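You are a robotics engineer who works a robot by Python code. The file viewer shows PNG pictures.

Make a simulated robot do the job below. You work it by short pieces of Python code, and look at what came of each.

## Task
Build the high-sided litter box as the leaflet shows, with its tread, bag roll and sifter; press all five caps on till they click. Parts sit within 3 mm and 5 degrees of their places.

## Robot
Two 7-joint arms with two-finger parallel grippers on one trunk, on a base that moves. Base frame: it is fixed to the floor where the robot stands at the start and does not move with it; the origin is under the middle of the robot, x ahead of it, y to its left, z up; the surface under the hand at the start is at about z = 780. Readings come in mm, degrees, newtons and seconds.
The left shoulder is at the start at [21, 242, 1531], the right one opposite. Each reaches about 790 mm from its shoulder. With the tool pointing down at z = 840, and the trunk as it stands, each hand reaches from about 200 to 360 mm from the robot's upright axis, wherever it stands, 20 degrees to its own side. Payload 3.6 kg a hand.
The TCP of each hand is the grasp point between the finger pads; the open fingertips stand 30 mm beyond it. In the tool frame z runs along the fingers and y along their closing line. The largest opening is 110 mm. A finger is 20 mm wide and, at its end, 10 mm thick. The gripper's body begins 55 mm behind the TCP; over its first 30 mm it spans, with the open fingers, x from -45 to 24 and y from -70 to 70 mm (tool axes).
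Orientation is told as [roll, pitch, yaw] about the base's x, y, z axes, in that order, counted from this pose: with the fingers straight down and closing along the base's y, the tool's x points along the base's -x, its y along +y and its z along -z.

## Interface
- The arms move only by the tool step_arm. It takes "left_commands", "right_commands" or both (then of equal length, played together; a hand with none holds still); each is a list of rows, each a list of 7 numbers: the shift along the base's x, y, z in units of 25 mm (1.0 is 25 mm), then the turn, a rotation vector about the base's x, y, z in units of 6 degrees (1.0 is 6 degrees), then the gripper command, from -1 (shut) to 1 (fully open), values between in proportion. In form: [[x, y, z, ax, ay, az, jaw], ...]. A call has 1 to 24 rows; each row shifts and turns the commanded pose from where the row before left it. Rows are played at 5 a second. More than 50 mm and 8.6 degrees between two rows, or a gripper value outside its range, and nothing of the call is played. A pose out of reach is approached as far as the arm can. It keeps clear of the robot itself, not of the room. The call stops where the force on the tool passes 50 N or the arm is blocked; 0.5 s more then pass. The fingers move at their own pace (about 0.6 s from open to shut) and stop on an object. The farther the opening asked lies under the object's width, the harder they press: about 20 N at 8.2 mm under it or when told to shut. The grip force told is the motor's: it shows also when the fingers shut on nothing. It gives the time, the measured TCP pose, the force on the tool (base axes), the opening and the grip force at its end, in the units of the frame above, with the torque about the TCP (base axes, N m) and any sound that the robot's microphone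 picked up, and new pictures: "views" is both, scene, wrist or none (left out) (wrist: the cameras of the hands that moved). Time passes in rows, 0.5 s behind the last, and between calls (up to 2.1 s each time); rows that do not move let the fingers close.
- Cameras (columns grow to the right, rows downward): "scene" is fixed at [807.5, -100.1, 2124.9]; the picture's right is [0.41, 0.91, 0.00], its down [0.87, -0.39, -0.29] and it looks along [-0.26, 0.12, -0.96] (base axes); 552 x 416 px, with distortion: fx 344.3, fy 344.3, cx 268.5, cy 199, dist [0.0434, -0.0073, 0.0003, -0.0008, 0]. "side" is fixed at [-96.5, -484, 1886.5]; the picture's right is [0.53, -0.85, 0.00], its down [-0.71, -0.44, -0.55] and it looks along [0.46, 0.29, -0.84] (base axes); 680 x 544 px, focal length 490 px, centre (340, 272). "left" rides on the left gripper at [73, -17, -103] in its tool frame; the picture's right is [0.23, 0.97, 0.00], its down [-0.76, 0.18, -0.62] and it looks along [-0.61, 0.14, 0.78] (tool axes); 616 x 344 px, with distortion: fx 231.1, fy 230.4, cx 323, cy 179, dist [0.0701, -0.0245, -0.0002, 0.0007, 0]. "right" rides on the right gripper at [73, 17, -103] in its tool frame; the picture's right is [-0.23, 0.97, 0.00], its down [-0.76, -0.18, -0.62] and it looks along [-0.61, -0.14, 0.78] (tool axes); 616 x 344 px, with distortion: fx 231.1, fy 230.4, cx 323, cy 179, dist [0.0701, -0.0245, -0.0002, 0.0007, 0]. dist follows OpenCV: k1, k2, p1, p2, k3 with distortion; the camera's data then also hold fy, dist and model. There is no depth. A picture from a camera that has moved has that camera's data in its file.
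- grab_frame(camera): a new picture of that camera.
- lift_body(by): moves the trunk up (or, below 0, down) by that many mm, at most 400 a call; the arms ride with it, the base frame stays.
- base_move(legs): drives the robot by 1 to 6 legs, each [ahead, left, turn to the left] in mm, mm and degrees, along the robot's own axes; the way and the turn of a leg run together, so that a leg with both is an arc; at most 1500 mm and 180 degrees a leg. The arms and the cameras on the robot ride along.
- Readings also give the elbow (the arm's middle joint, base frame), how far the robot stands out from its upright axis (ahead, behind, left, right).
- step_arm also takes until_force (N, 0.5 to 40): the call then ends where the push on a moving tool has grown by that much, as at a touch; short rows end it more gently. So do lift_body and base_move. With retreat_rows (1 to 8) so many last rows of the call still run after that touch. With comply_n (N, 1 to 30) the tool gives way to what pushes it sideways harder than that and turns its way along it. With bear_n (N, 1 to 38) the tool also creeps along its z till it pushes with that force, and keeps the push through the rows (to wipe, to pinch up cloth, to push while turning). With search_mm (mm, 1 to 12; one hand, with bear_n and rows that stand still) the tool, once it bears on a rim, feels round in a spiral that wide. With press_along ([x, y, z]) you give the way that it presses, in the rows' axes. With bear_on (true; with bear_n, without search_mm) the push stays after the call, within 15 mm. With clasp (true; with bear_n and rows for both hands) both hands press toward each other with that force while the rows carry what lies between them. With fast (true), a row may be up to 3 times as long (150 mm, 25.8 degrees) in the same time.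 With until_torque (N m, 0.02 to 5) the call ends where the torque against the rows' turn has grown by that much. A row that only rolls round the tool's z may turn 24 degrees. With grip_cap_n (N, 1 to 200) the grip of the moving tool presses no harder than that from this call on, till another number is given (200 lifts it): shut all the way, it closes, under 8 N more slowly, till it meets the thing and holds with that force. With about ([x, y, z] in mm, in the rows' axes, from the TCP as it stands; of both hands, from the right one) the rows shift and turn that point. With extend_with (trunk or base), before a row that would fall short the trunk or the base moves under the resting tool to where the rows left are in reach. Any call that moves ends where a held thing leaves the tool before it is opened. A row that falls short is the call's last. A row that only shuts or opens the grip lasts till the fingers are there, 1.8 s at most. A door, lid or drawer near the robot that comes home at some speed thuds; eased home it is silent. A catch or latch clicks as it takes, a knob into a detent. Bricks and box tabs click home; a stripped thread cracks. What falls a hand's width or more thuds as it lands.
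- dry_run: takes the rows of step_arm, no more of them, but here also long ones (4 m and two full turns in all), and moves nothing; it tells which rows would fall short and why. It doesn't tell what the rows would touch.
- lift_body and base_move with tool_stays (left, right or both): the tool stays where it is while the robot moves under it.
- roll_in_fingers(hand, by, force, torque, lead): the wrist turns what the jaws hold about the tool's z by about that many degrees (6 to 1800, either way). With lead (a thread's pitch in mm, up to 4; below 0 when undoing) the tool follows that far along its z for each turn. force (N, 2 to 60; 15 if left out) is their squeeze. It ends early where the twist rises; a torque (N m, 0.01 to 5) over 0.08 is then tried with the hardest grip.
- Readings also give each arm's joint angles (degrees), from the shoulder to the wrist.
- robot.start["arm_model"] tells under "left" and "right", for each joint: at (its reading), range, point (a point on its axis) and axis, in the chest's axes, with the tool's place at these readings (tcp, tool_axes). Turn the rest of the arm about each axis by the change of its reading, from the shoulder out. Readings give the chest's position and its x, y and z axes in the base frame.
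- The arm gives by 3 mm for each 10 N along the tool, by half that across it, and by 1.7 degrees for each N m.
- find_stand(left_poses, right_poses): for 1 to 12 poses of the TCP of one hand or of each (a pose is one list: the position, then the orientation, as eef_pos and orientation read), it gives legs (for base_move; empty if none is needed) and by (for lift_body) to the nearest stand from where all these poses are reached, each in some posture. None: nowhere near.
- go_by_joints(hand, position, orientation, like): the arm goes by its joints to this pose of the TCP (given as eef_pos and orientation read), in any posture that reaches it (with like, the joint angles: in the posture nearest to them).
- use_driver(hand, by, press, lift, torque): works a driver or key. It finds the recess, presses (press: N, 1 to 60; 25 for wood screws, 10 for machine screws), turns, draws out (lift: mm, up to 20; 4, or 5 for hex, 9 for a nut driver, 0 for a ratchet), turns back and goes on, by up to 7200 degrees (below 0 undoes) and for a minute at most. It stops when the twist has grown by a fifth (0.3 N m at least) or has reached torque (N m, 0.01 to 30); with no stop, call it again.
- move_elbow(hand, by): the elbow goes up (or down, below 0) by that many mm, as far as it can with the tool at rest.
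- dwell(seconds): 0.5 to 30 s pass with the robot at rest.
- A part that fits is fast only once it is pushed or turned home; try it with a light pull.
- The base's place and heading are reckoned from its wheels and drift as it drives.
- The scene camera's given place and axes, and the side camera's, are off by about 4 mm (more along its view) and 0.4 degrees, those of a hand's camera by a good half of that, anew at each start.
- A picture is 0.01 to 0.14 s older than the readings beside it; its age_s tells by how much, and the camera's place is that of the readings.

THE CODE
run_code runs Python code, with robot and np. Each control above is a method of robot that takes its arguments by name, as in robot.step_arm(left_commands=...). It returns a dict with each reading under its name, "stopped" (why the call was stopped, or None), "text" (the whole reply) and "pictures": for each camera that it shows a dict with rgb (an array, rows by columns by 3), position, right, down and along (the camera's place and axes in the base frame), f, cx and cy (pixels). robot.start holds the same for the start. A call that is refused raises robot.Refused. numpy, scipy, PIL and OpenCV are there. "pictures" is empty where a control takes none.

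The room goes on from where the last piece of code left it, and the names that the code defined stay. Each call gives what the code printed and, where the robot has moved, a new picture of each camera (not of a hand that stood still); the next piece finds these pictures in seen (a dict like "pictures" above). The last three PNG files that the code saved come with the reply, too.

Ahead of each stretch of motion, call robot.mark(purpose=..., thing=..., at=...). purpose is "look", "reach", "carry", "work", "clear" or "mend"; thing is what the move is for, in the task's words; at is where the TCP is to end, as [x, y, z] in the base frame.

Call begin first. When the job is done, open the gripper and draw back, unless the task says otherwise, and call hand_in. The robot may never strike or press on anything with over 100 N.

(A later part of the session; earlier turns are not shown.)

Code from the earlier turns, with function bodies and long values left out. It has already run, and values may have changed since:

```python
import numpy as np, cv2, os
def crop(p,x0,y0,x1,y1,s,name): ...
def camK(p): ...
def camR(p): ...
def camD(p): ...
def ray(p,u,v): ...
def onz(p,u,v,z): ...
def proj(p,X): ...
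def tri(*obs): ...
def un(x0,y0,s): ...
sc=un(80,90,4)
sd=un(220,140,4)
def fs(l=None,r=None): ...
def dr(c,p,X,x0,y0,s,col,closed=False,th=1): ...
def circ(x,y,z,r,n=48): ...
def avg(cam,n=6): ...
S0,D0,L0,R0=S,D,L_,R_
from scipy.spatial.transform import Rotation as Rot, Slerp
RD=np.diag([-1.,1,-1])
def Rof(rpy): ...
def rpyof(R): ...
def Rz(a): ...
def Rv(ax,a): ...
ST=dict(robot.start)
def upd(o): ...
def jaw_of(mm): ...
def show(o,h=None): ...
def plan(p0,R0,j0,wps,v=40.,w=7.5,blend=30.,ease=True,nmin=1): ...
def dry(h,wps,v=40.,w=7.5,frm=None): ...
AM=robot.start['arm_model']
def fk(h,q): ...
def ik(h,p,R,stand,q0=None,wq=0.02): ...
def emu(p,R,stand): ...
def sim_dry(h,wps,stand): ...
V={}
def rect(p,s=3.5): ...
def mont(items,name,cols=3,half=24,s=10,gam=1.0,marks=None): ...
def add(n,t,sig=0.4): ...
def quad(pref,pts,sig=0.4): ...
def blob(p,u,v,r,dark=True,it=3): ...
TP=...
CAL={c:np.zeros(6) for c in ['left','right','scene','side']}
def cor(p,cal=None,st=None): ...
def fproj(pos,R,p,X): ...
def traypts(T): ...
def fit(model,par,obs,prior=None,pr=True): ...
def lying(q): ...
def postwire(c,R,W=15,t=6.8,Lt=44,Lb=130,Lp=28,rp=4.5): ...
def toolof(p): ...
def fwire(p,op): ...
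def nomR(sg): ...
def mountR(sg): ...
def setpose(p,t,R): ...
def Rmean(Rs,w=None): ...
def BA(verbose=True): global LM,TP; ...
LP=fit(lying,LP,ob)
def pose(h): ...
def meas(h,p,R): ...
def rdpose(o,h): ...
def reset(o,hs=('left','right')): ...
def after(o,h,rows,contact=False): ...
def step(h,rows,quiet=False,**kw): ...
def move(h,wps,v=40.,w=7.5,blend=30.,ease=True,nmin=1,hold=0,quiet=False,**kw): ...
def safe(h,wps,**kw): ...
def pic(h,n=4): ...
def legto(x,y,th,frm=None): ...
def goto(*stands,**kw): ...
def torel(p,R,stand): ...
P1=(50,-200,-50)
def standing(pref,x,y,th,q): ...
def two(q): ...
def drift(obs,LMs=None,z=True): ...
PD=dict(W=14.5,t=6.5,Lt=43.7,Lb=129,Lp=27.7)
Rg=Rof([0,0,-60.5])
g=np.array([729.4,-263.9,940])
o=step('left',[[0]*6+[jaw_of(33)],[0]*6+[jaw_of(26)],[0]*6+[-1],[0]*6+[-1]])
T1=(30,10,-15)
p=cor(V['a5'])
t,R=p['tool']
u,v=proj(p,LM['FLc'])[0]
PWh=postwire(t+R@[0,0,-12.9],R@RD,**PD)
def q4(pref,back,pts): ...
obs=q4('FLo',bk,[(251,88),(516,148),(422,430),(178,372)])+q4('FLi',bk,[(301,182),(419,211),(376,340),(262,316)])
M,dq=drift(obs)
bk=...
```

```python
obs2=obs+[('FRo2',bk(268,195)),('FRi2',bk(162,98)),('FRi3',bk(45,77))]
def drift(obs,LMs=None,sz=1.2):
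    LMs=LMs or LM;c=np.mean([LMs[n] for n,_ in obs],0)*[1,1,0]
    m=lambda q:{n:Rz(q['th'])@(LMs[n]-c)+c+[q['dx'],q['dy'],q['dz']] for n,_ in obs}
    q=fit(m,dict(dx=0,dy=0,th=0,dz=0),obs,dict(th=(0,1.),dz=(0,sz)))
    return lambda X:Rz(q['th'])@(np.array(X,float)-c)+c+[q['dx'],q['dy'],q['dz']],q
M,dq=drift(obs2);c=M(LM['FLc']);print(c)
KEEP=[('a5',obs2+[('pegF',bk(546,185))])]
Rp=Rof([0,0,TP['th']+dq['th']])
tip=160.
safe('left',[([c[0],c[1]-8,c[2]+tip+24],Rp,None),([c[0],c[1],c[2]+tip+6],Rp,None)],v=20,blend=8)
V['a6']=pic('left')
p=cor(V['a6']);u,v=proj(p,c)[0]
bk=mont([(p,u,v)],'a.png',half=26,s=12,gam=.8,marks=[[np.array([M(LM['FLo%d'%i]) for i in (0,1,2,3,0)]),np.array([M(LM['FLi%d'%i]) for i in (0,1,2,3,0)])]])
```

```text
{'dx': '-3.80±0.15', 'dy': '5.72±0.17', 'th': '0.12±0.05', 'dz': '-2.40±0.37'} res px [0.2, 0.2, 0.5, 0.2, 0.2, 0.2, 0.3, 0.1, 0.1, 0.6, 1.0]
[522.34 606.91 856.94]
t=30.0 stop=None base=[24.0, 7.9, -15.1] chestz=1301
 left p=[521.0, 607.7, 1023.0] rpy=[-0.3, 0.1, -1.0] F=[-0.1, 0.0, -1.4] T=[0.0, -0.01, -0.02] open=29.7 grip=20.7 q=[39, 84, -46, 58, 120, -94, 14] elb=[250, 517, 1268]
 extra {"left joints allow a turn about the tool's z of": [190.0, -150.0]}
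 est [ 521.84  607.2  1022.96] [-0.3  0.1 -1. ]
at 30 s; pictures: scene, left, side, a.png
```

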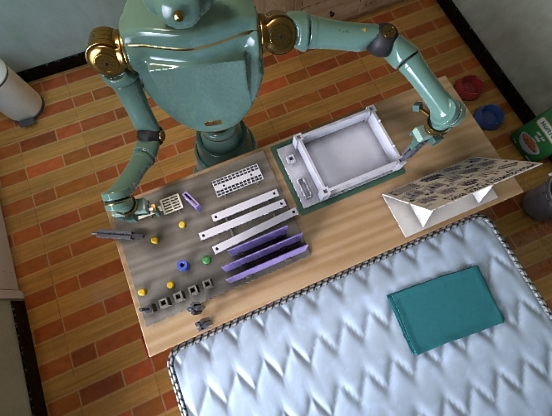

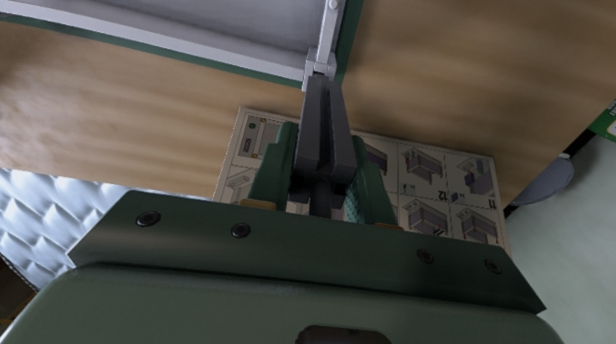

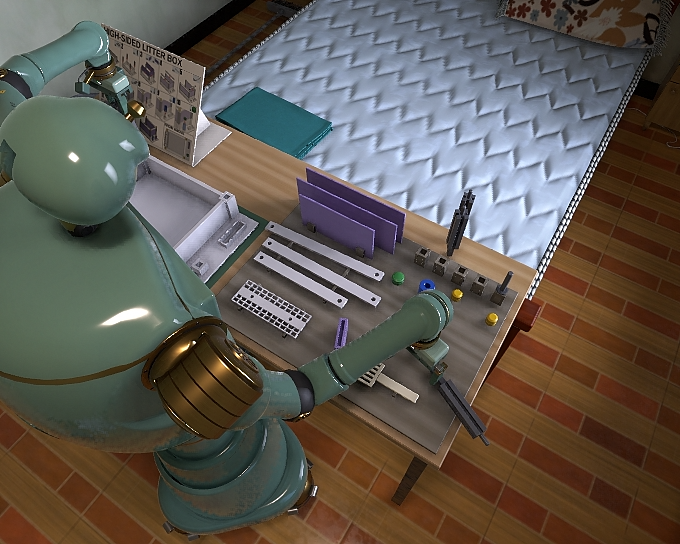

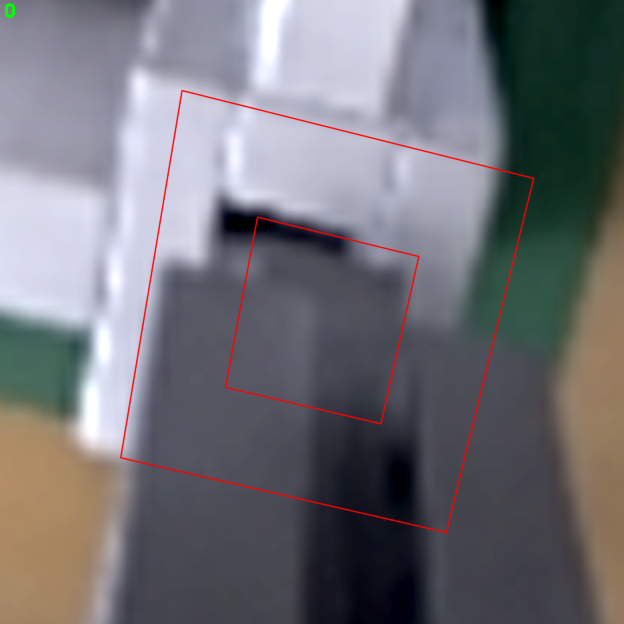

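```python
print(np.mean([t[1:] for n,t in obs[4:]],0), V['a5']['age_s'],V['a6']['age_s'])
g=robot.grab_frame(camera='left');print(g['taken'] if not isinstance(g['taken'],dict) else g['taken'].keys());pp=g['pictures']['left'];pp['cam']='left';print(toolof(pp)[0],rpyof(toolof(pp)[1]),pp['age_s'])
V['a7']=pic('left')
def shift(a,b,box):
    x0,y0,x1,y1=box;A=a['rgb'][y0:y1,x0:x1].mean(2).astype(np.float32);B=b['rgb'][y0:y1,x0:x1].mean(2).astype(np.float32)
    W=np.eye(2,3,dtype=np.float32);cv2.findTransformECC(A,B,W,cv2.MOTION_TRANSLATION);return W[:,2]
print(shift(V['a6'],V['a7'],(100,0,290,90)),shift(V['a6'],seen['left'],(100,0,290,90)))
o6=[('FLo0',bk(133,70)),('FLo1',bk(498,160)),('FLo3',bk(80,447)),('FLi0',bk(218,197))]
M6,dq6=drift(o6);print(M6(LM['FLc']))
```

```text
[360.5   75.78] 0.042 0.015

[ 522.46  606.44 1021.72] [-0.31  0.07 -1.02] 0.015
[0.01 0.  ] [-0.13  0.01]
{'dx': '-5.07±0.35', 'dy': '4.62±0.24', 'th': '0.08±0.56', 'dz': '0.23±1.15'} res px [0.4, 0.2, 0.1, 0.3]
[521.26 605.82 859.57]
at 30 s; pictures: none, as the robot has not moved
```

```python
def cor(p):
    p=p.get('raw',p)
    d=CAL[p['cam']];R=camR(p);q=dict(p);q['raw']=p
    q['position']=np.array(p['position'])+R.T@d[:3];R2=Rot.from_rotvec(np.radians(d[3:])).as_matrix()@R
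    q['right'],q['down'],q['along']=R2;return q
raw=lambda ob,k:[(n,(V[k],t[1],t[2])) for n,t in ob]
obs2=raw(obs2,'a5');o6=raw(o6,'a6');KEEP=[('a5',raw(KEEP[0][1],'a5'))]
M,dq=drift(obs2);print(M(LM['FLc']),proj(cor(V['a5']),M(LM['pegF'])),KEEP[0][1][-1][1][1:])
M6,dq6=drift(o6);print(M6(LM['FLc']))
t,R=pose('left');print('tip',t+R@[0,0,160])
```

```text
{'dx': '-4.32±0.15', 'dy': '2.42±0.17', 'th': '0.42±0.05', 'dz': '-0.32±0.36'} res px [0.2, 0.2, 0.4, 0.3, 0.2, 0.2, 0.3, 0.1, 0.1, 0.6, 0.8]
[521.37 603.6  859.01] [[383.85   7.92]] (382.8125, 7.6875)
{'dx': '-5.29±0.35', 'dy': '1.86±0.25', 'th': '0.27±0.58', 'dz': '0.35±1.20'} res px [0.4, 0.2, 0.2, 0.3]
[521.03 603.08 859.69]
tip [521.76 606.15 862.63]
at 30 s; pictures: none, as the robot has not moved
```

```python
c=np.array([521.1,603.2,859.3]);Rp=Rof([0,0,-0.5])
robot.mark(purpose='carry',thing='post',at=[c[0],c[1],975])
o=move('left',[([c[0],c[1],c[2]+163],Rp,None),([c[0],c[1],c[2]+150],Rp,None)],v=4,blend=0,ease=False,until_force=4)
if not o['stopped']:
    o=move('left',[([c[0],c[1],c[2]+112],Rp,None)],v=5,ease=False,until_force=7)
```

```text
t=31.4 stop=None base=[24.0, 7.9, -15.1] chestz=1301
 left p=[519.1, 603.7, 1009.3] rpy=[0.1, -0.1, -0.2] F=[-0.2, 0.7, -0.3] T=[0.02, -0.01, 0.01] open=29.7 grip=19.9 q=[37, 84, -46, 60, 119, -91, 15] elb=[250, 516, 1269]
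 extra {"left joints allow a turn about the tool's z of": [190.0, -150.0]}
 est [ 520.62  603.32 1009.3 ] [ 0.04 -0.04 -0.39]
t=33.8 stop=stopped in row 8 (left hand): the force on the tool changed by as much as was asked; the commanded pose now lies on the row's line, as far along as the tool got base=[24.0, 7.9, -15.1] chestz=1301
 left p=[520.6, 604.5, 976.5] rpy=[0.2, -0.1, -0.2] F=[-0.6, 0.5, 2.2] T=[-0.04, 0.03, -0.01] open=29.7 grip=19.8 q=[35, 81, -47, 56, 117, -87, 12] elb=[255, 510, 1248]
 extra {"left joints allow a turn about the tool's z of": [180.0, -160.0], 'stopped in row 8 (left hand)': "the force on the tool changed by as much as was asked; the commanded pose now lies on the row's line, as far along as the tool got"}
 est [520.6  604.49 976.48] [ 0.2 -0.1 -0.2]
at 34 s; pictures: scene, left, side
```

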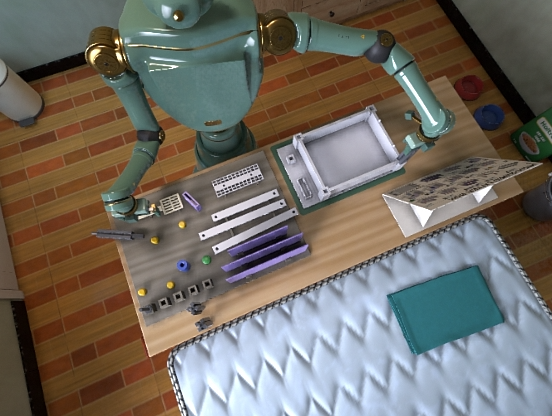

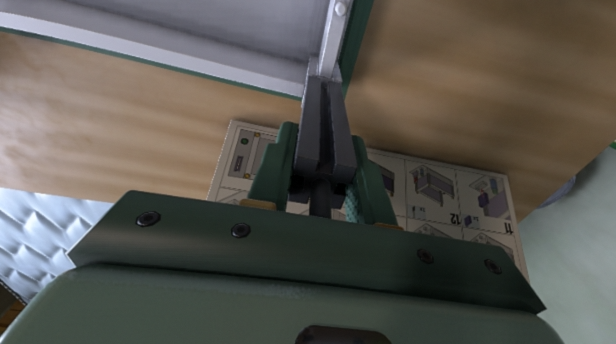

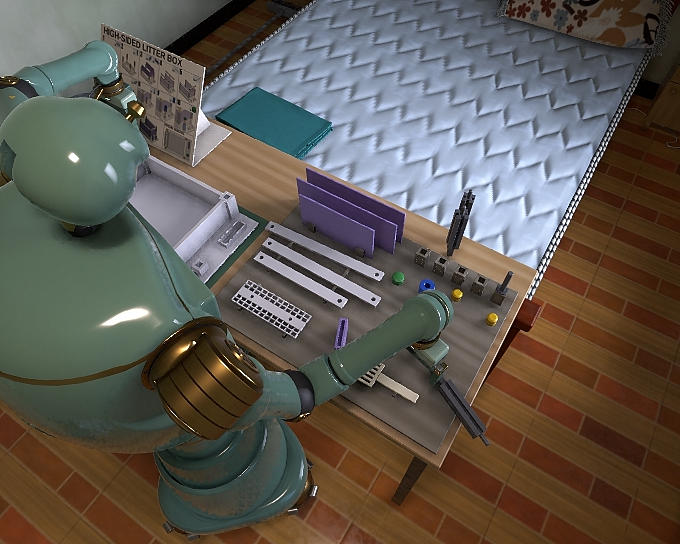

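```python
def show(o,h=None):
    s='t=%.1f stop=%s base=%s chestz=%.0f'%(o['t'],(o['stopped'] or 'None')[:110],o.get('robot x, y, heading'),o['chest position'][2])
    for a in ([h] if h else ['left','right']):
        s+='\n %s p=%s rpy=%s F=%s T=%s open=%s grip=%s q=%s elb=%s'%(a,o[a+'_eef_pos'],o[a+'_orientation'],o.get(a+'_mean force',o[a+'_contact_force']),o[a+'_wrist_torque'],o[a+'_opening'],o[a+'_finger_force'],np.round(o[a+'_joint angles']).astype(int).tolist(),np.round(o[a+'_elbow']).astype(int).tolist())
    ex={k:v for k,v in o.items() if k not in robot.start and 'joints allow' not in k and 'mean force' not in k and not k.startswith('stopped in')}
    if ex: s+='\n extra '+str(ex)
    print(s)
robot.mark(purpose='work',thing='post',at=[521,603,974])
o=step('left',[[0,0,-.08,0,0,0,-1],[0,0,-.07,0,0,0,-1],[0]*6+[-1],[0]*6+[-1]])
print(o['text'][:200])
```

```text
t=34.6 stop=None base=[24.0, 7.9, -15.1] chestz=1301
 left p=[520.4, 604.8, 976.5] rpy=[0.1, -0.1, -0.1] F=[0.37, 0.22, 9.93] T=[-0.07, 0.08, 0.01] open=29.7 grip=19.6 q=[35, 81, -47, 56, 117, -87, 12] elb=[262, 510, 1247]
 est [520.4  604.8  976.48] [ 0.1 -0.1 -0.1]
t: 34.6
left_eef_pos: [520.4, 604.8, 976.5]
left_orientation: [0.1, -0.1, -0.1]
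left_contact_force: [0.2, 0.2, 9.7]
left_mean force: [0.37, 0.22, 9.93]
left_wrist_torque: [-0.07, 0.08, 0.01]
left_open
at 35 s; pictures: scene, side
```

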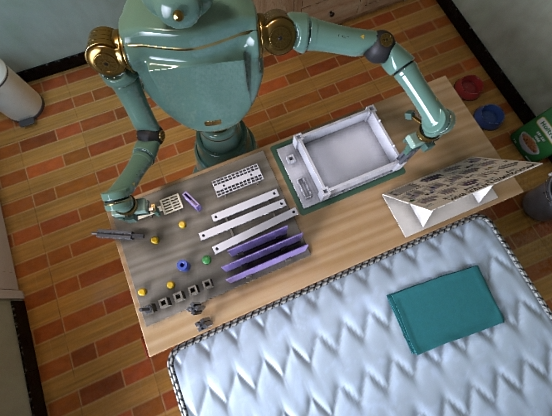

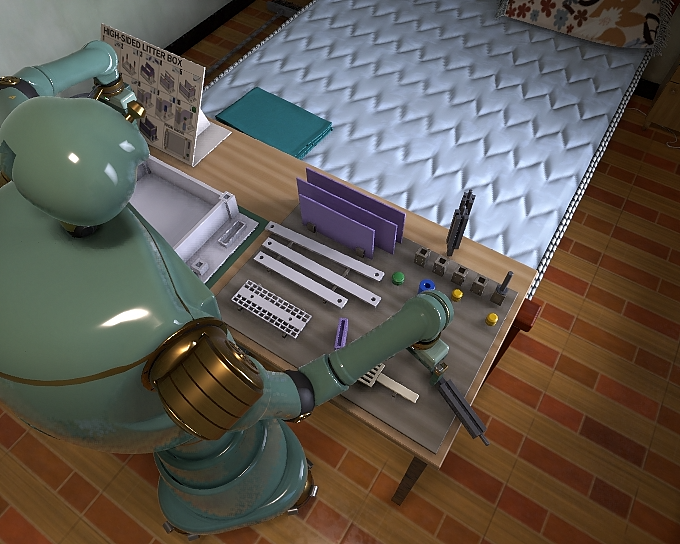

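```python
robot.mark(purpose='clear',thing='post',at=[521,603,1075])
o=step('left',[[0,0,.14,0,0,0,jaw_of(34)],[0]*6+[jaw_of(46)],[0]*6+[jaw_of(46)]],quiet=True);reset(o,['left'])
t,R=pose('left')
move('left',[(t+[0,0,85],R,None)],v=25,quiet=True)
V['a8']=pic('left',2)
robot.mark(purpose='reach',thing='post',at=[725,-324,940])
p,R=torel([700,-315,1062],Rof([0,0,32]),P1)
safe('left',[(p,R,None)])
goto(P1)
V['b1']=pic('left')
p=cor(V['b1']);u,v=proj(p,[725,-324,900])[0]
bk=mont([(p,u,v+15)],'a.png',half=60,s=8,gam=.7)
```

```text
t=39.6 stop=None base=[24.0, 7.9, -15.1] chestz=1300
 left p=[623.0, 285.4, 1062.6] rpy=[0.3, 0.1, 66.8] F=[-0.2, -0.4, 0.5] T=[-0.01, -0.02, 0.02] open=45.8 grip=0.1 q=[66, 55, -55, 79, 115, -122, 142] elb=[370, 416, 1225]
 est [ 622.95  285.44 1062.33] [ 0.22  0.07 66.83]
t=42.1 stop=None base=[48.2, -196.3, -49.7] chestz=1299
 left p=[698.8, -307.7, 1063.4] rpy=[0.3, 0.3, 32.2] F=[0.3, -0.5, -0.3] T=[0.0, 0.0, 0.02] open=45.8 grip=0.0 q=[66, 55, -55, 79, 115, -122, 141] elb=[565, -51, 1222]
 right p=[84.7, -709.8, 917.5] rpy=[0.0, 0.0, -49.4] F=[0.1, 0.7, -0.3] T=[0.0, -0.04, 0.01] open=110.1 grip=0.0 q=[19, -5, 16, 103, 102, 158, 92] elb=[-22, -459, 1006]
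at 42 s; pictures: scene, right, left, side, a.png
```

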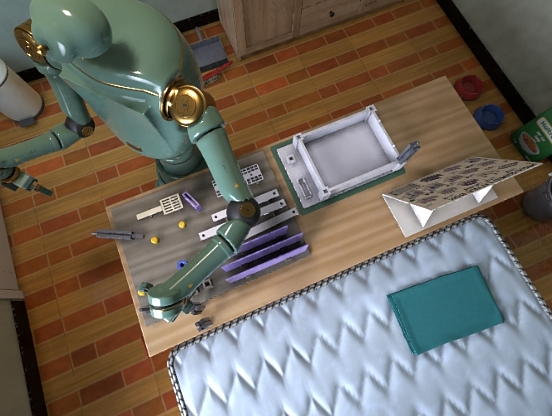

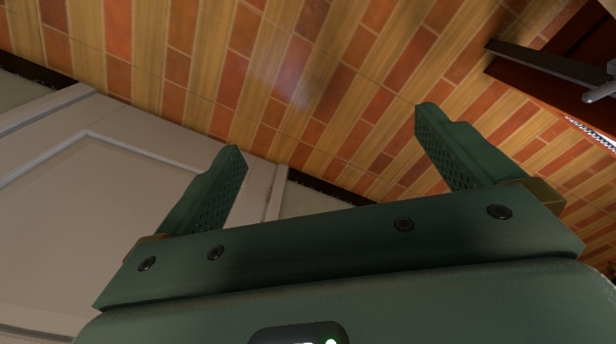

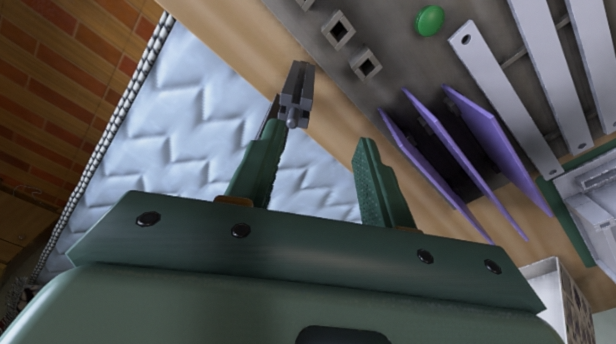

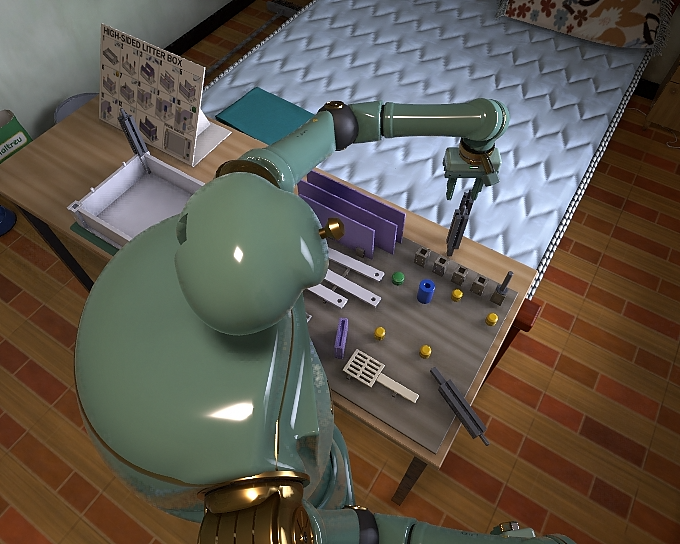

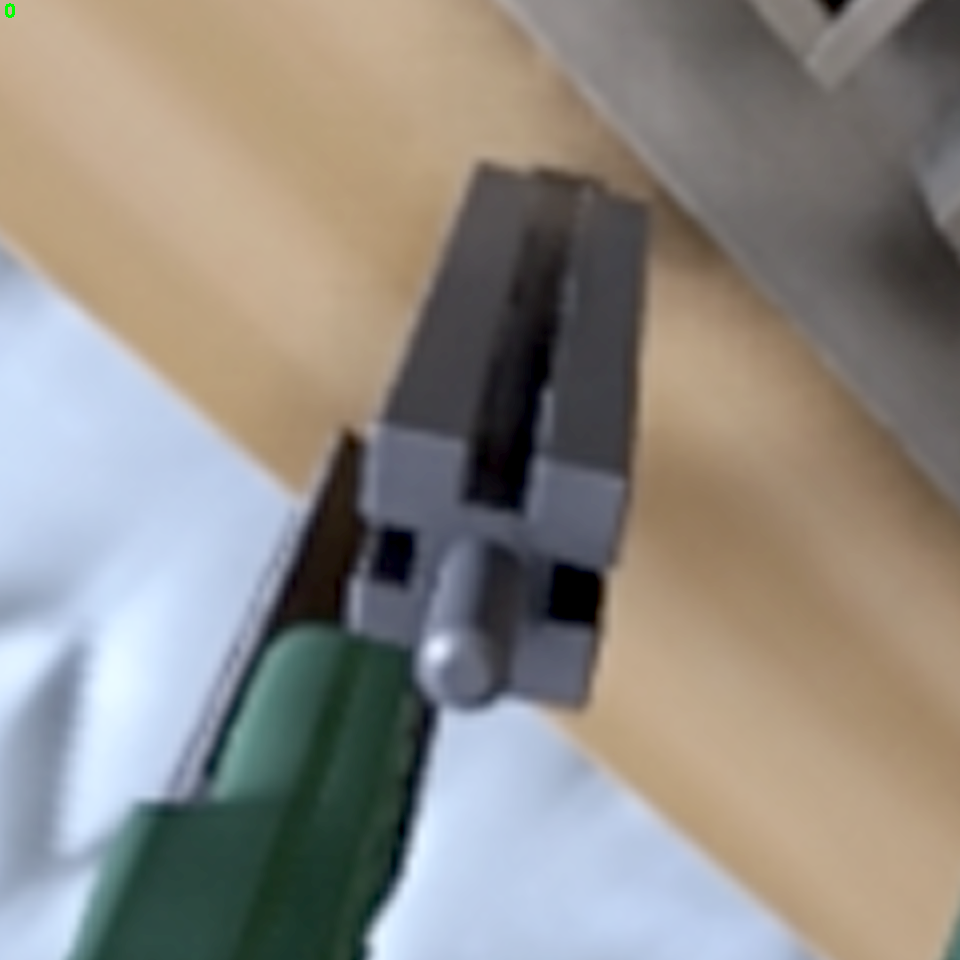

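```python
def one(q):
    q=dict(q);q.update(PD);q['zt']=q['z0']+q['Lb']+q['Lt'];return standing('',q['x'],q['y'],q['th'],q)
obB=[(n,bk(*xy)) for n,xy in dict(t0=(377,424),t1=(632,476),t2=(587,710),b0=(477,160),b1=(653,203),e0=(532,168),e1=(606,185),p=(459,672)).items()]
q=fit(one,dict(x=725,y=-324,th=32,z0=780),obB,dict(z0=(780,1)))
g=np.array([q['x'],q['y'],940]);Rg=Rof([0,0,q['th']])
safe('left',[(g+[0,0,82],Rg,None)])
V['b2']=pic('left')
p=cor(V['b2']);u,v=proj(p,g)[0]
bk=mont([(p,u,v-8)],'a.png',half=50,s=6,gam=.7,marks=[postwire(np.array([*g[:2],q['z0']+172.7]),Rz(q['th']),**PD)])
```

```text
{'x': '728.14±0.32', 'y': '-315.40±0.24', 'th': '32.53±0.63', 'z0': '779.94±0.86'} res px [0.2, 0.5, 0.3, 0.1, 0.5, 0.4, 0.6, 1.0]
t=43.7 stop=None base=[48.3, -196.0, -49.6] chestz=1300
 left p=[726.0, -314.4, 1020.6] rpy=[0.0, 0.0, 32.2] F=[0.2, 0.0, -0.4] T=[0.0, -0.02, 0.01] open=45.8 grip=0.0 q=[64, 50, -54, 68, 106, -115, 131] elb=[560, -77, 1205]
 est [ 727.03 -314.88 1021.27] [ 0.    0.   32.39]
at 44 s; pictures: scene, left, side, a.png
```

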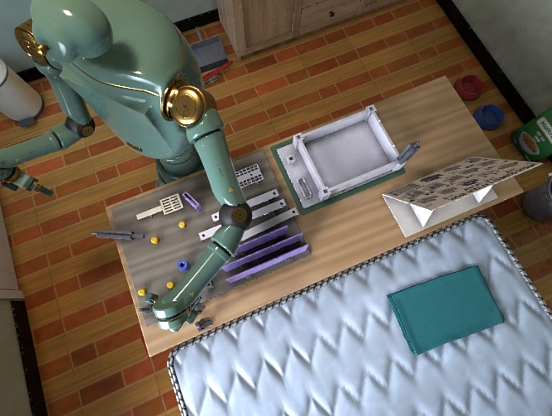

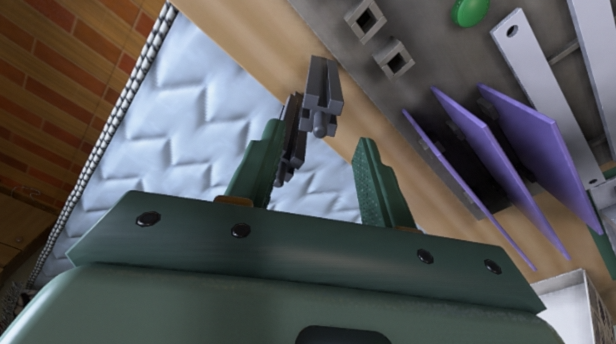

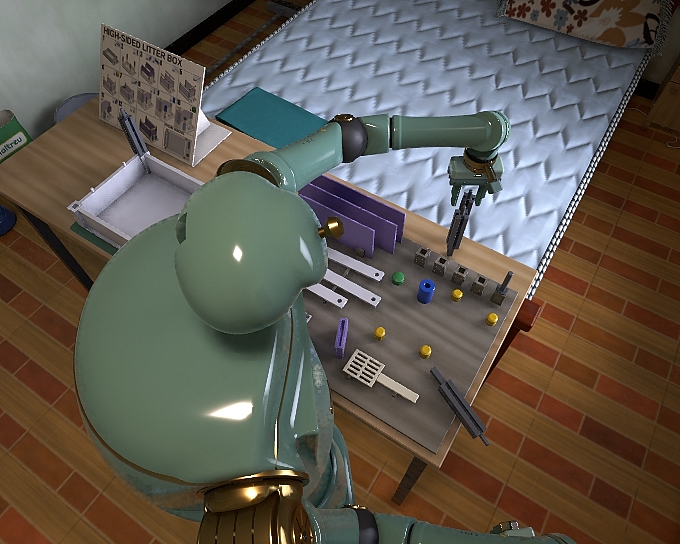

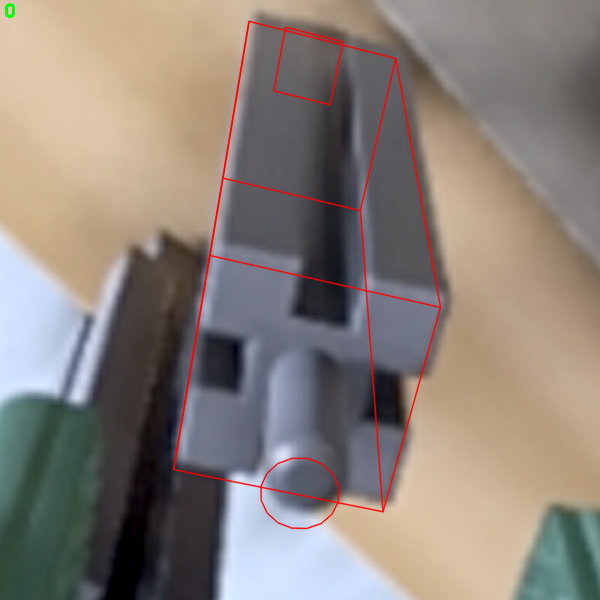

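```python
obB=[(n,bk(*xy)) for n,xy in dict(t0=(218,243),t1=(449,295),t2=(390,502),b0=(255,13),b1=(403,48),p=(303,475)).items()]
q=fit(one,q,obB,dict(z0=(780,1)))
g=np.array([q['x'],q['y'],q['z0']+160]);Rg=Rof([0,0,q['th']])
move('left',[(g+[0,0,60],Rg,None),(g,Rg,None)],v=22,quiet=True)
o=step('left',[[0]*6+[jaw_of(33)],[0]*6+[jaw_of(26)],[0]*6+[-1],[0]*6+[-1]])
assert 27<o['left_opening']<31
robot.mark(purpose='carry',thing='post',at=[276,605,976])
safe('left',[(g+[0,0,30],Rg,None),(g+[-30,30,150],Rg,None)],v=30,quiet=True)
goto(T1)
for yaw in (89,-1): dry('left',[([320,560,1085],Rof([0,0,yaw]),None),([272,605,1050],Rof([0,0,yaw]),None),([272,605,975],Rof([0,0,yaw]),None)])
```

```text
{'x': '726.39±0.26', 'y': '-315.71±0.28', 'th': '32.38±0.51', 'z0': '779.66±0.83'} res px [0.2, 0.0, 0.2, 0.3, 0.5, 1.3]
t=46.9 stop=None base=[48.3, -196.0, -49.6] chestz=1300
 left p=[726.1, -315.2, 939.3] rpy=[0.3, 0.1, 32.7] F=[-0.04, -0.02, 0.95] T=[0.03, 0.01, 0.04] open=29.5 grip=19.5 q=[57, 44, -54, 58, 96, -102, 121] elb=[546, -94, 1170]
 est [ 726.2  -315.26  939.48] [ 0.    0.   32.31]
t=51.1 stop=None base=[29.5, -0.1, -14.2] chestz=1300
 left p=[610.9, 303.9, 1089.0] rpy=[0.2, 0.1, 67.8] F=[-0.4, 0.1, 0.2] T=[-0.02, 0.0, -0.05] open=29.5 grip=20.1 q=[68, 60, -56, 84, 120, -125, 145] elb=[358, 435, 1237]
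 right p=[355.1, -393.7, 918.8] rpy=[0.0, -0.1, -14.2] F=[-0.7, 0.5, 0.1] T=[0.01, -0.01, -0.04] open=110.1 grip=0.0 q=[19, -4, 16, 103, 102, 158, 92] elb=[128, -252, 1006]
16 every row is in reach
16 every row is in reach
at 51 s; pictures: scene, right, left, side
```

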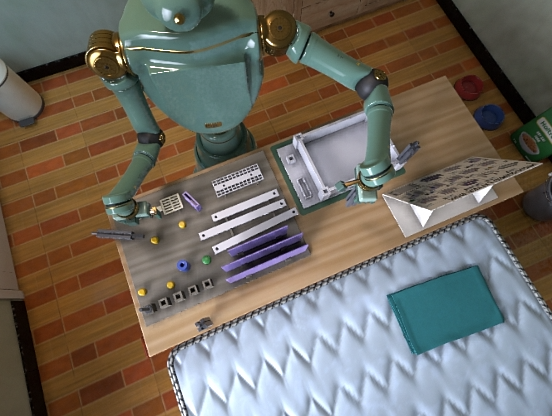

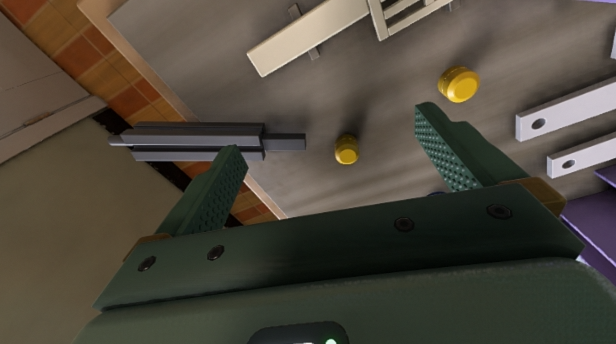

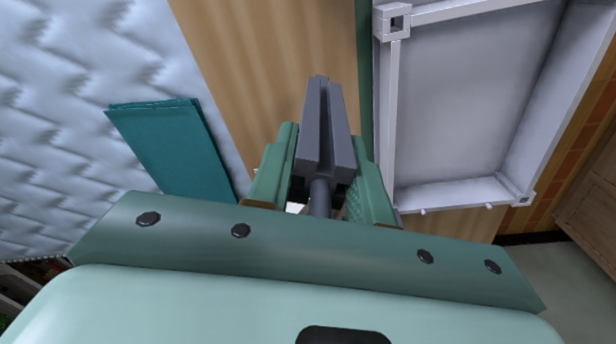

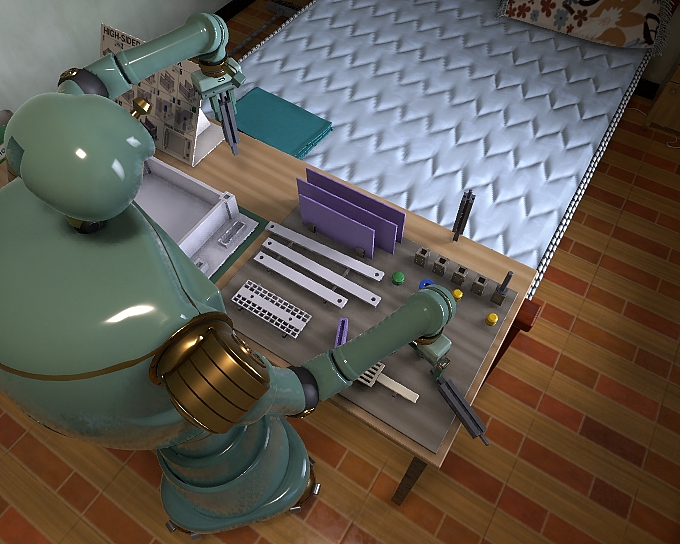

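```python
from scipy import ndimage as ndi
from scipy.optimize import minimize
def pv(p,X):
    c=(X-p['position'])@camR(p).T;x,y=c[:,0]/c[:,2],c[:,1]/c[:,2];k1,k2,p1,p2,k3=camD(p);r2=x*x+y*y;f=1+k1*r2+k2*r2*r2
    return np.c_[p['f']*(x*f+2*p1*x*y+p2*(r2+2*x*x))+p['cx'],p.get('fy',p['f'])*(y*f+p1*(r2+2*y*y)+2*p2*x*y)+p['cy']]
def edgescore(p,loops,sig):
    """loops: list of (polyline, polarity): +1 darker on the left of the way seen from above, 0 either"""
    g=np.sqrt(p['rgb'].astype(float).mean(2)+4);gx=ndi.gaussian_filter(g,sig,order=(0,1));gy=ndi.gaussian_filter(g,sig,order=(1,0))
    A=[];T=[];S_=[]
    for L,pol in loops:
        for a,b in zip(L[:-1],L[1:]):
            n=max(1,int(np.linalg.norm(b-a)/2))
            for t in (np.arange(n)+.5)/n: A.append(a+t*(b-a));T.append((b-a)/np.linalg.norm(b-a));S_.append(pol)
    A,T,S_=np.array(A),np.array(T),np.array(S_)
    def sc_(tf):
        u=pv(p,tf(A));d=pv(p,tf(A+T*.5))-u;d/=np.linalg.norm(d,axis=1)[:,None]
        e=-ndi.map_coordinates(gx,u.T[::-1],order=1)*d[:,1]+ndi.map_coordinates(gy,u.T[::-1],order=1)*d[:,0]
        return np.sum(np.tanh(np.where(S_==0,np.abs(e),e*S_)*sig))/len(A)
    return sc_
def snap(p,loops,rng=14,th0=0,d0=(0,0),free='xy',sz=1.2):
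    p=cor(p);c=np.mean(np.concatenate([L for L,_ in loops]),0)*[1,1,0]
    mk=lambda x:(lambda X:(np.array(X,float)-c)@Rz(x[2]).T+c+[x[0],x[1],x[3]])
    s1=edgescore(p,loops,1.3);gr=np.arange(-rng,rng+.1,1.25)
    best=max(((s1(mk([d0[0]+a,d0[1]+b,th0,0])),a,b) for a in gr for b in gr));x=np.array([d0[0]+best[1],d0[1]+best[2],th0,0.])
    s2_=edgescore(p,loops,.8);idx=[0,1]+([2] if 't' in free else [])+([3] if 'z' in free else [])
    def f(y):
        z=x.copy();z[idx]=y;return -s2_(mk(z))+2e-3*(z[3]/sz)**2
    r=minimize(f,x[idx],method='Nelder-Mead',options=dict(initial_simplex=np.vstack([x[idx],x[idx]+np.diag([.7,.7,.3,.7][:len(idx)])]),xatol=.02,fatol=1e-5));x[idx]=r.x
    print('snap',x,'score %.2f'%-r.fun);return mk(x),x
def sq(pref): return np.array([LM[pref+str(i)] for i in (0,3,2,1,0)])
def sockloops(n): return [(sq(n+'i'),1),(sq(n+'o'),0)]
M_,x_=snap(V['a5'],sockloops('FL'));print(M_(LM['FLc']))
safe('left',[([322,590,1050],Rof([0,0,89]),None)])
V['b3']=pic('left')
M,x=snap(V['b3'],sockloops('NL'),rng=20);c=M(LM['NLc']);print(c)
p=cor(V['b3']);t,R=p['tool']
bk=mont([(p,*proj(p,c)[0]),(p,324,84)],'a.png',half=26,s=9,gam=.8,marks=[[M(sq('NLi')),M(sq('NLo'))],postwire(t+R@[0,0,-12.7],R@RD,**PD)])
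```

```text
snap [-4.89  1.91  0.    0.  ] score 0.69
[521.45 603.1  859.34]
t=53.9 stop=None base=[29.6, -0.4, -14.2] chestz=1301
 left p=[320.9, 592.0, 1049.8] rpy=[0.3, -0.2, 89.2] F=[0.1, 0.0, 0.6] T=[0.01, 0.01, -0.01] open=29.5 grip=19.9 q=[56, 124, -88, 104, 123, -67, 98] elb=[84, 526, 1392]
 est [ 321.29  591.3  1049.87] [ 0.3 -0.2 89.2]
snap [-9.38  0.25  0.    0.  ] score 0.63
[266.99 605.45 859.34]
at 54 s; pictures: scene, left, side, a.png
```

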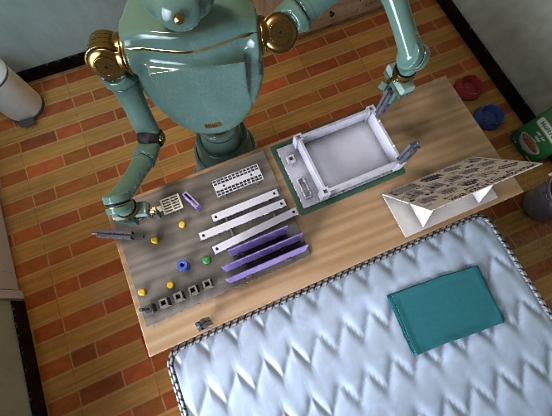

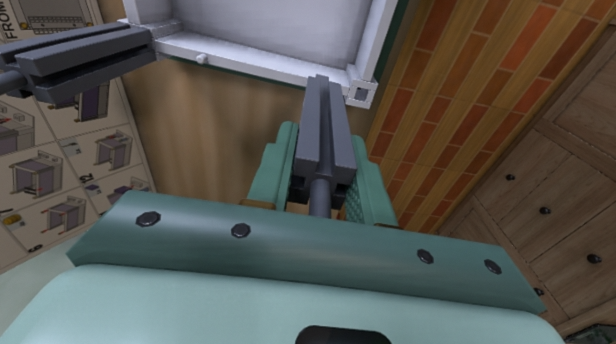

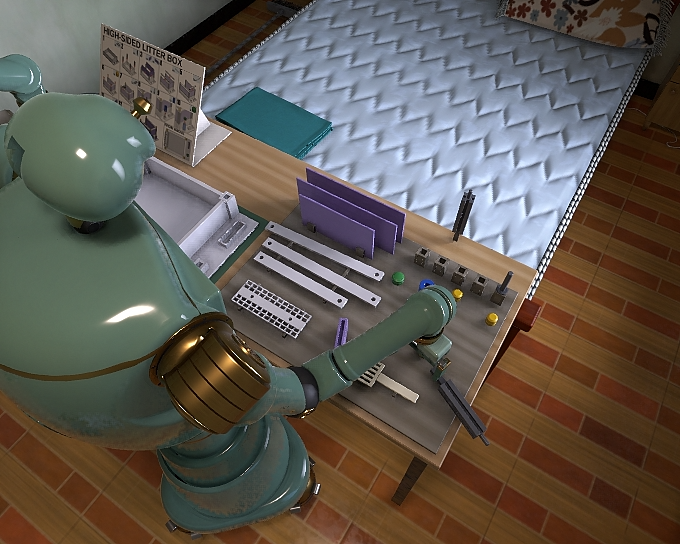

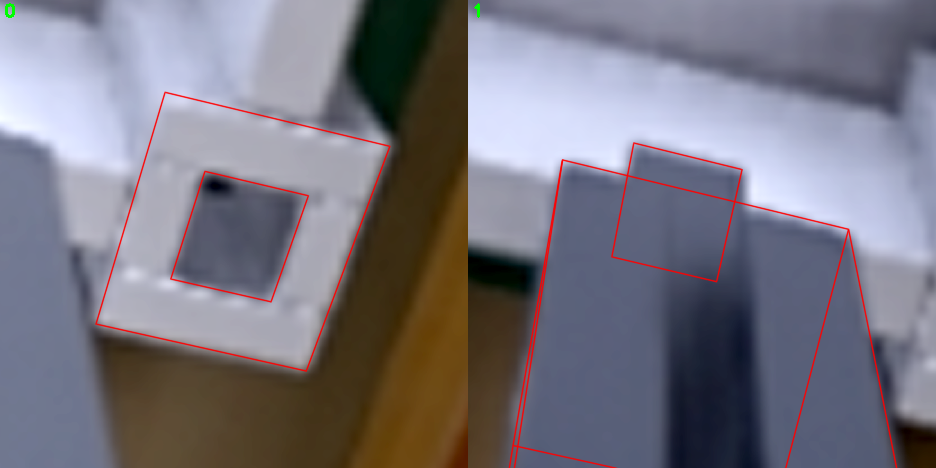

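```python
def tipat(h,tip): t,R=pose(h);return t+R@np.array(tip,float)
def down(h,dz,f,v=5,dxy=(0,0),**kw):
    t,R=pose(h);return move(h,[(t+[dxy[0],dxy[1],-dz],R,None)],v=v,ease=False,until_force=f,**kw)
def seat(h,tip,c,depth,f1=4,f2=9,first=10):
    """tip stands a few mm over c: centre it, feel the entry, go home"""
    tp=tipat(h,tip);t,R=pose(h);d=np.array(c)-tp;print('off',d)
    o=move(h,[(t+[d[0],d[1],d[2]+2.5],R,None),(t+d-[0,0,first],R,None)],v=4,blend=0,ease=False,until_force=f1,quiet=True)
    if o['stopped']: print('RIM? tip',tipat(h,tip));return False
    o=down(h,depth-first+4,f2);print('tip z',tipat(h,tip)[2],'wanted',c[2]-depth)
    return bool(o['stopped']) and abs(tipat(h,tip)[2]-(c[2]-depth))<2.8
tip=np.array([-.4,.2,160]);Rp=Rof([0,0,89.3])
safe('left',[(c-Rp@tip+[8,-2,24],Rp,None),(c-Rp@tip+[0,0,7],Rp,None)],v=20,blend=8)
V['b4']=pic('left',1)
ok=seat('left',tip,c,43.2);print(ok)
```

```text
t=56.0 stop=None base=[29.6, -0.4, -14.2] chestz=1299
 left p=[266.6, 605.8, 1027.3] rpy=[-0.1, 0.5, 89.2] F=[-0.5, 0.6, -0.9] T=[-0.03, -0.02, -0.02] open=29.5 grip=19.8 q=[60, 129, -99, 105, 121, -60, 89] elb=[54, 520, 1390]
 est [ 266.99  605.3  1026.66] [-0.1  0.5 89.2]
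off [-0.23  0.89 -7.23]
t=59.9 stop=stopped in row 8 (left hand): the force on the tool changed by as much as was asked; the commanded pose now li base=[29.6, -0.4, -14.2] chestz=1301
 left p=[266.7, 606.2, 976.7] rpy=[0.0, 0.2, 89.2] F=[-0.2, -0.1, 1.7] T=[0.13, 0.02, -0.01] open=29.5 grip=20.0 q=[63, 123, -108, 102, 115, -52, 88] elb=[71, 528, 1367]
 est [266.7  606.2  976.68] [-0.   0.2 89.2]
tip z 816.6795203352829 wanted 816.1383945389141
True
at 60 s; pictures: scene, left, side
```

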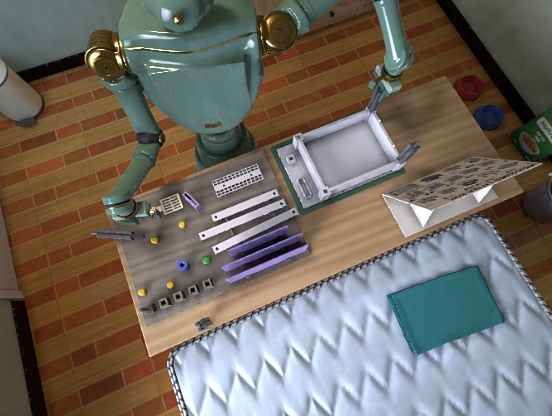

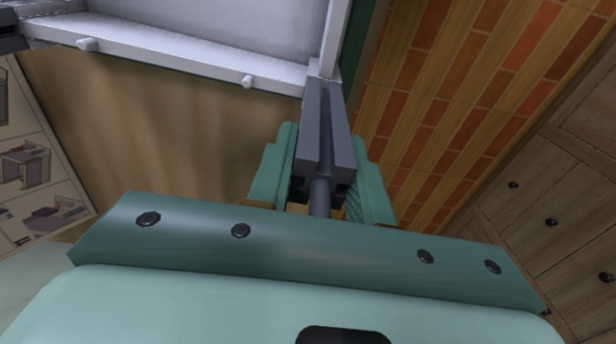

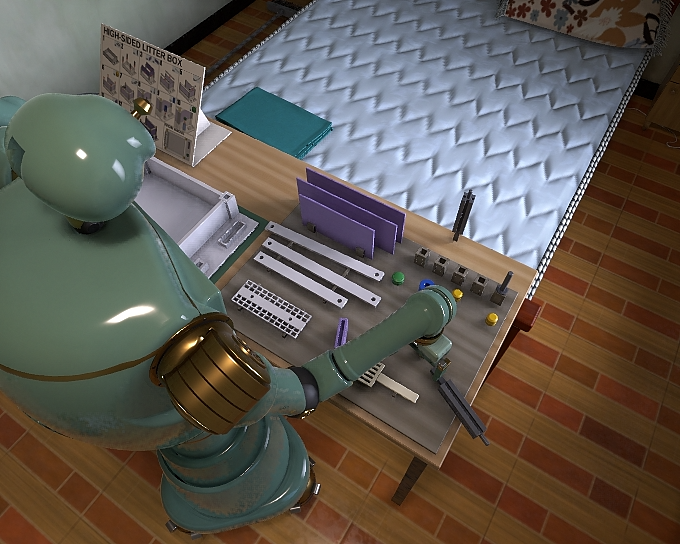

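```python
def release(h,op,up,via=None,v=25):
    g=ST[h+'_opening']
    o=step(h,[[0]*6+[jaw_of(min(op,g+4))],[0]*6+[jaw_of(op)],[0]*6+[jaw_of(op)]],quiet=True);reset(o,[h])
    if up:
        t,R=pose(h);return move(h,[(t+[0,0,up],R,None)],v=v,quiet=True)
robot.mark(purpose='clear',thing='post',at=[267,606,1075])
release('left',46,95)
V['r1']=pic('right');p=cor(V['r1'])
bk=mont([(p,150,140),(p,275,143),(p,538,123),(p,569,164)],'a.png',cols=2,half=42,s=6,gam=.8)
print('cabinet',onz(cor(S0),236,58,0),onz(cor(S0),360,22,0),'bin',onz(cor(S0),38,118,0))
a=np.array([np.cos(np.radians(62.4)),np.sin(np.radians(62.4)),0]);root=np.array([368,-474.3,799])
st=(20,-200,0,1240)
pr,Rr=pose('right');
for phi in (90,):
    wp=[(root-a*130+[0,0,130],Rof([0,-30,62.4])),(root-a*205+[0,0,25],Rof([0,-phi,62.4])),(root-a*116,Rof([0,-phi,62.4])),(root-a*116+[0,0,80],Rof([0,-phi,62.4]))]
    dry('right',[(*emu(x,y,st),None) for x,y in wp])
    qq=None
    for x,y in wp:
        qq,e,pts_=ik('right',x,y,st,qq if qq is not None else ST['right_joint angles']);print(qq,round(e,1),pts_[3])
```

```text
cabinet [-845.24  382.24    0.  ] [-759.46 1354.8     0.  ] bin [ -925.64 -1030.09     0.  ]
24 right hand would fall short: row 11, 12, 13, 14, 15, 16, 17, 18, 24 (row 11: joint 5, 6 at its end (1 is at the shoulder); short by 12.0 mm and 7.0 degrees; another posture of the arm reaches the last pose; with extend_with the robot looks for a place from which the rows are in reach)
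[ -4.74  16.74  37.18 120.76 161.   161.    38.63] 10.2 [  38.42 -548.4   945.69]
[ 18.53  38.16  68.59   5.   161.   161.   -32.86] 24.2 [ 122.2  -655.74 1026.98]
[ 22.34  29.51  70.44   5.   161.   155.49 -29.66] 24.1 [ 146.59 -619.23 1005.39]
[ 27.61  32.01  64.5    5.   161.   161.   -28.91] 77.2 [ 166.76 -629.32 1024.04]
at 62 s; pictures: scene, left, side, a.png
```

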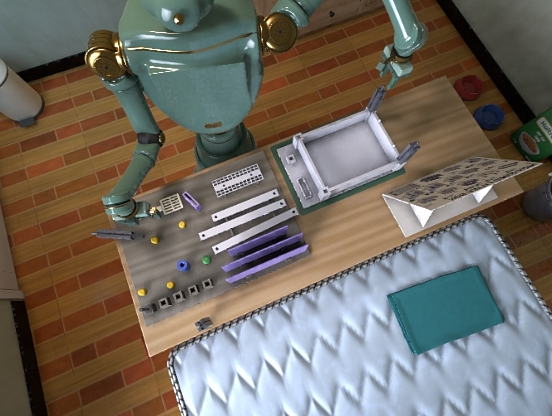

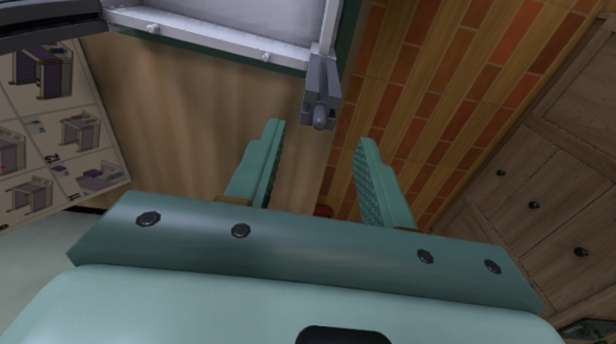

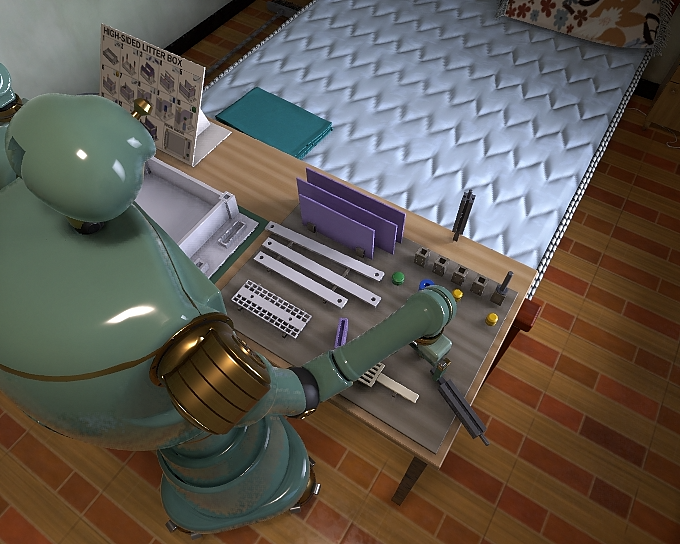

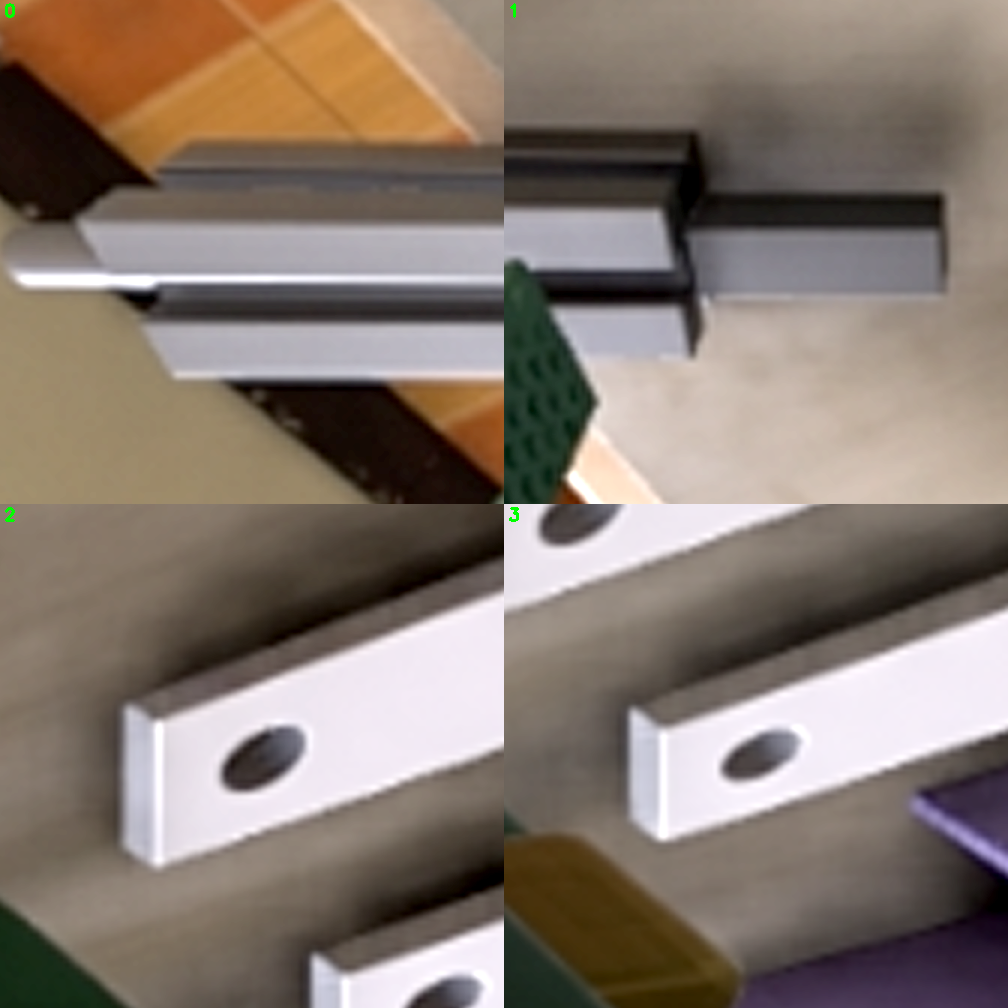

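```python
ob_r=[(n,bk(*xy)) for n,xy in dict(en=(75,220),ef=(174,378),bn=(665,207),bf=(692,357),bnb=(695,131),tn=(937,228),tf=(943,295),tnb=(944,195)).items()]
M,dq=drift([('rM_R',bk(263,758)),('rF_R',bk(762,754))])
LP2=fit(lambda q:lying({**LP,**q,**dict(W=14.6,t=6.6,Lt=43.7,Lb=129)}),dict(x=368,y=-474,z=798,th=62.4),ob_r)
print(M([368,-474.3,800]))
def swivel(h,pts_):
    s,e,w=pts_[1],pts_[3],pts_[5];u=(w-s)/np.linalg.norm(w-s);d=np.array([0,0,-1.]);d-=u*(d@u);d/=np.linalg.norm(d);ev=e-s-u*((e-s)@u)
    return np.degrees(np.arctan2(np.cross(d,ev)@u,d@ev))*(-1 if h=='left' else 1)
def sols(h,p,R,st,n=40,seed=0):
    rg=np.array(AM[h]['range']);rs=np.random.RandomState(seed);out=[]
    for i in range(n):
        q0=rs.uniform(rg[:,0]*.7,rg[:,1]*.7);q0[0]=rs.uniform(0,80);q0[1]=rs.uniform(10,80);q0[2]=rs.uniform(-70,40)
        q,e,pts_=ik(h,p,R,st,q0,wq=.003)
        if e<1.5: out.append((np.min(np.minimum(q-rg[:,0],rg[:,1]-q)),q,pts_))
    res={}
    for br in (1,-1):
        c=[o for o in out if np.sign(o[1][5])==br]
        if c: m=max(c,key=lambda o:o[0]);res[br]=m
    return res
def rep(h,n,p,rpy,st,N=16):
    r=sols(h,p,Rof(rpy),st,N);print(n,st,{b:(round(m[0]),np.round(m[1]).astype(int).tolist(),'elbz',round(m[2][3][2])) for b,m in r.items()})
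for st in ((20,-200,0,1240),(20,-200,-30,1200),(0,-230,-40,1170)):
    rep('right','endon',root-a*116,[0,-90,62.4],st)
    rep('right','45',root-a*100+[0,0,14],[0,-45,62.4],st)
```

```text
{'dx': '0.24±1.15', 'dy': '4.24±0.80', 'th': '0.73±0.33', 'dz': '0.09±1.09'} res px [0.1, 0.1]
{'x': '370.31±0.24', 'y': '-472.97±0.36', 'z': '802.72±0.53', 'th': '62.85±0.17'} res px [0.3, 0.4, 0.6, 0.3, 0.4, 0.3, 0.1, 0.5]
[ 371.61 -471.9   800.09]
endon (20, -200, 0, 1240) {1: (49, [15, 56, -73, 51, -16, 100, -3], 'elbz', 1052), -1: (26, [12, 55, -67, 51, -138, -100, -120], 'elbz', 1048)}
45 (20, -200, 0, 1240) {1: (46, [-16, 70, -24, 98, -71, 40, 82], 'elbz', 1122), -1: (46, [-20, 33, 16, 98, 106, -88, -53], 'elbz', 990)}
endon (20, -200, -30, 1200) {1: (10, [46, 18, -82, 12, -51, 121, 6], 'elbz', 992), -1: (9, [47, 18, -90, 11, -140, -121, -91], 'elbz', 992)}
45 (20, -200, -30, 1200) {1: (64, [44, 41, -64, 79, -96, 70, 84], 'elbz', 1027), -1: (50, [26, 27, -27, 79, 107, -97, -47], 'elbz', 957)}
endon (0, -230, -40, 1170) {}
45 (0, -230, -40, 1170) {1: (50, [67, 27, -94, 71, -74, 60, 84], 'elbz', 1053), -1: (37, [38, 14, -36, 71, 106, -101, -44], 'elbz', 942)}
at 62 s; pictures: none, as the robot has not moved
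```

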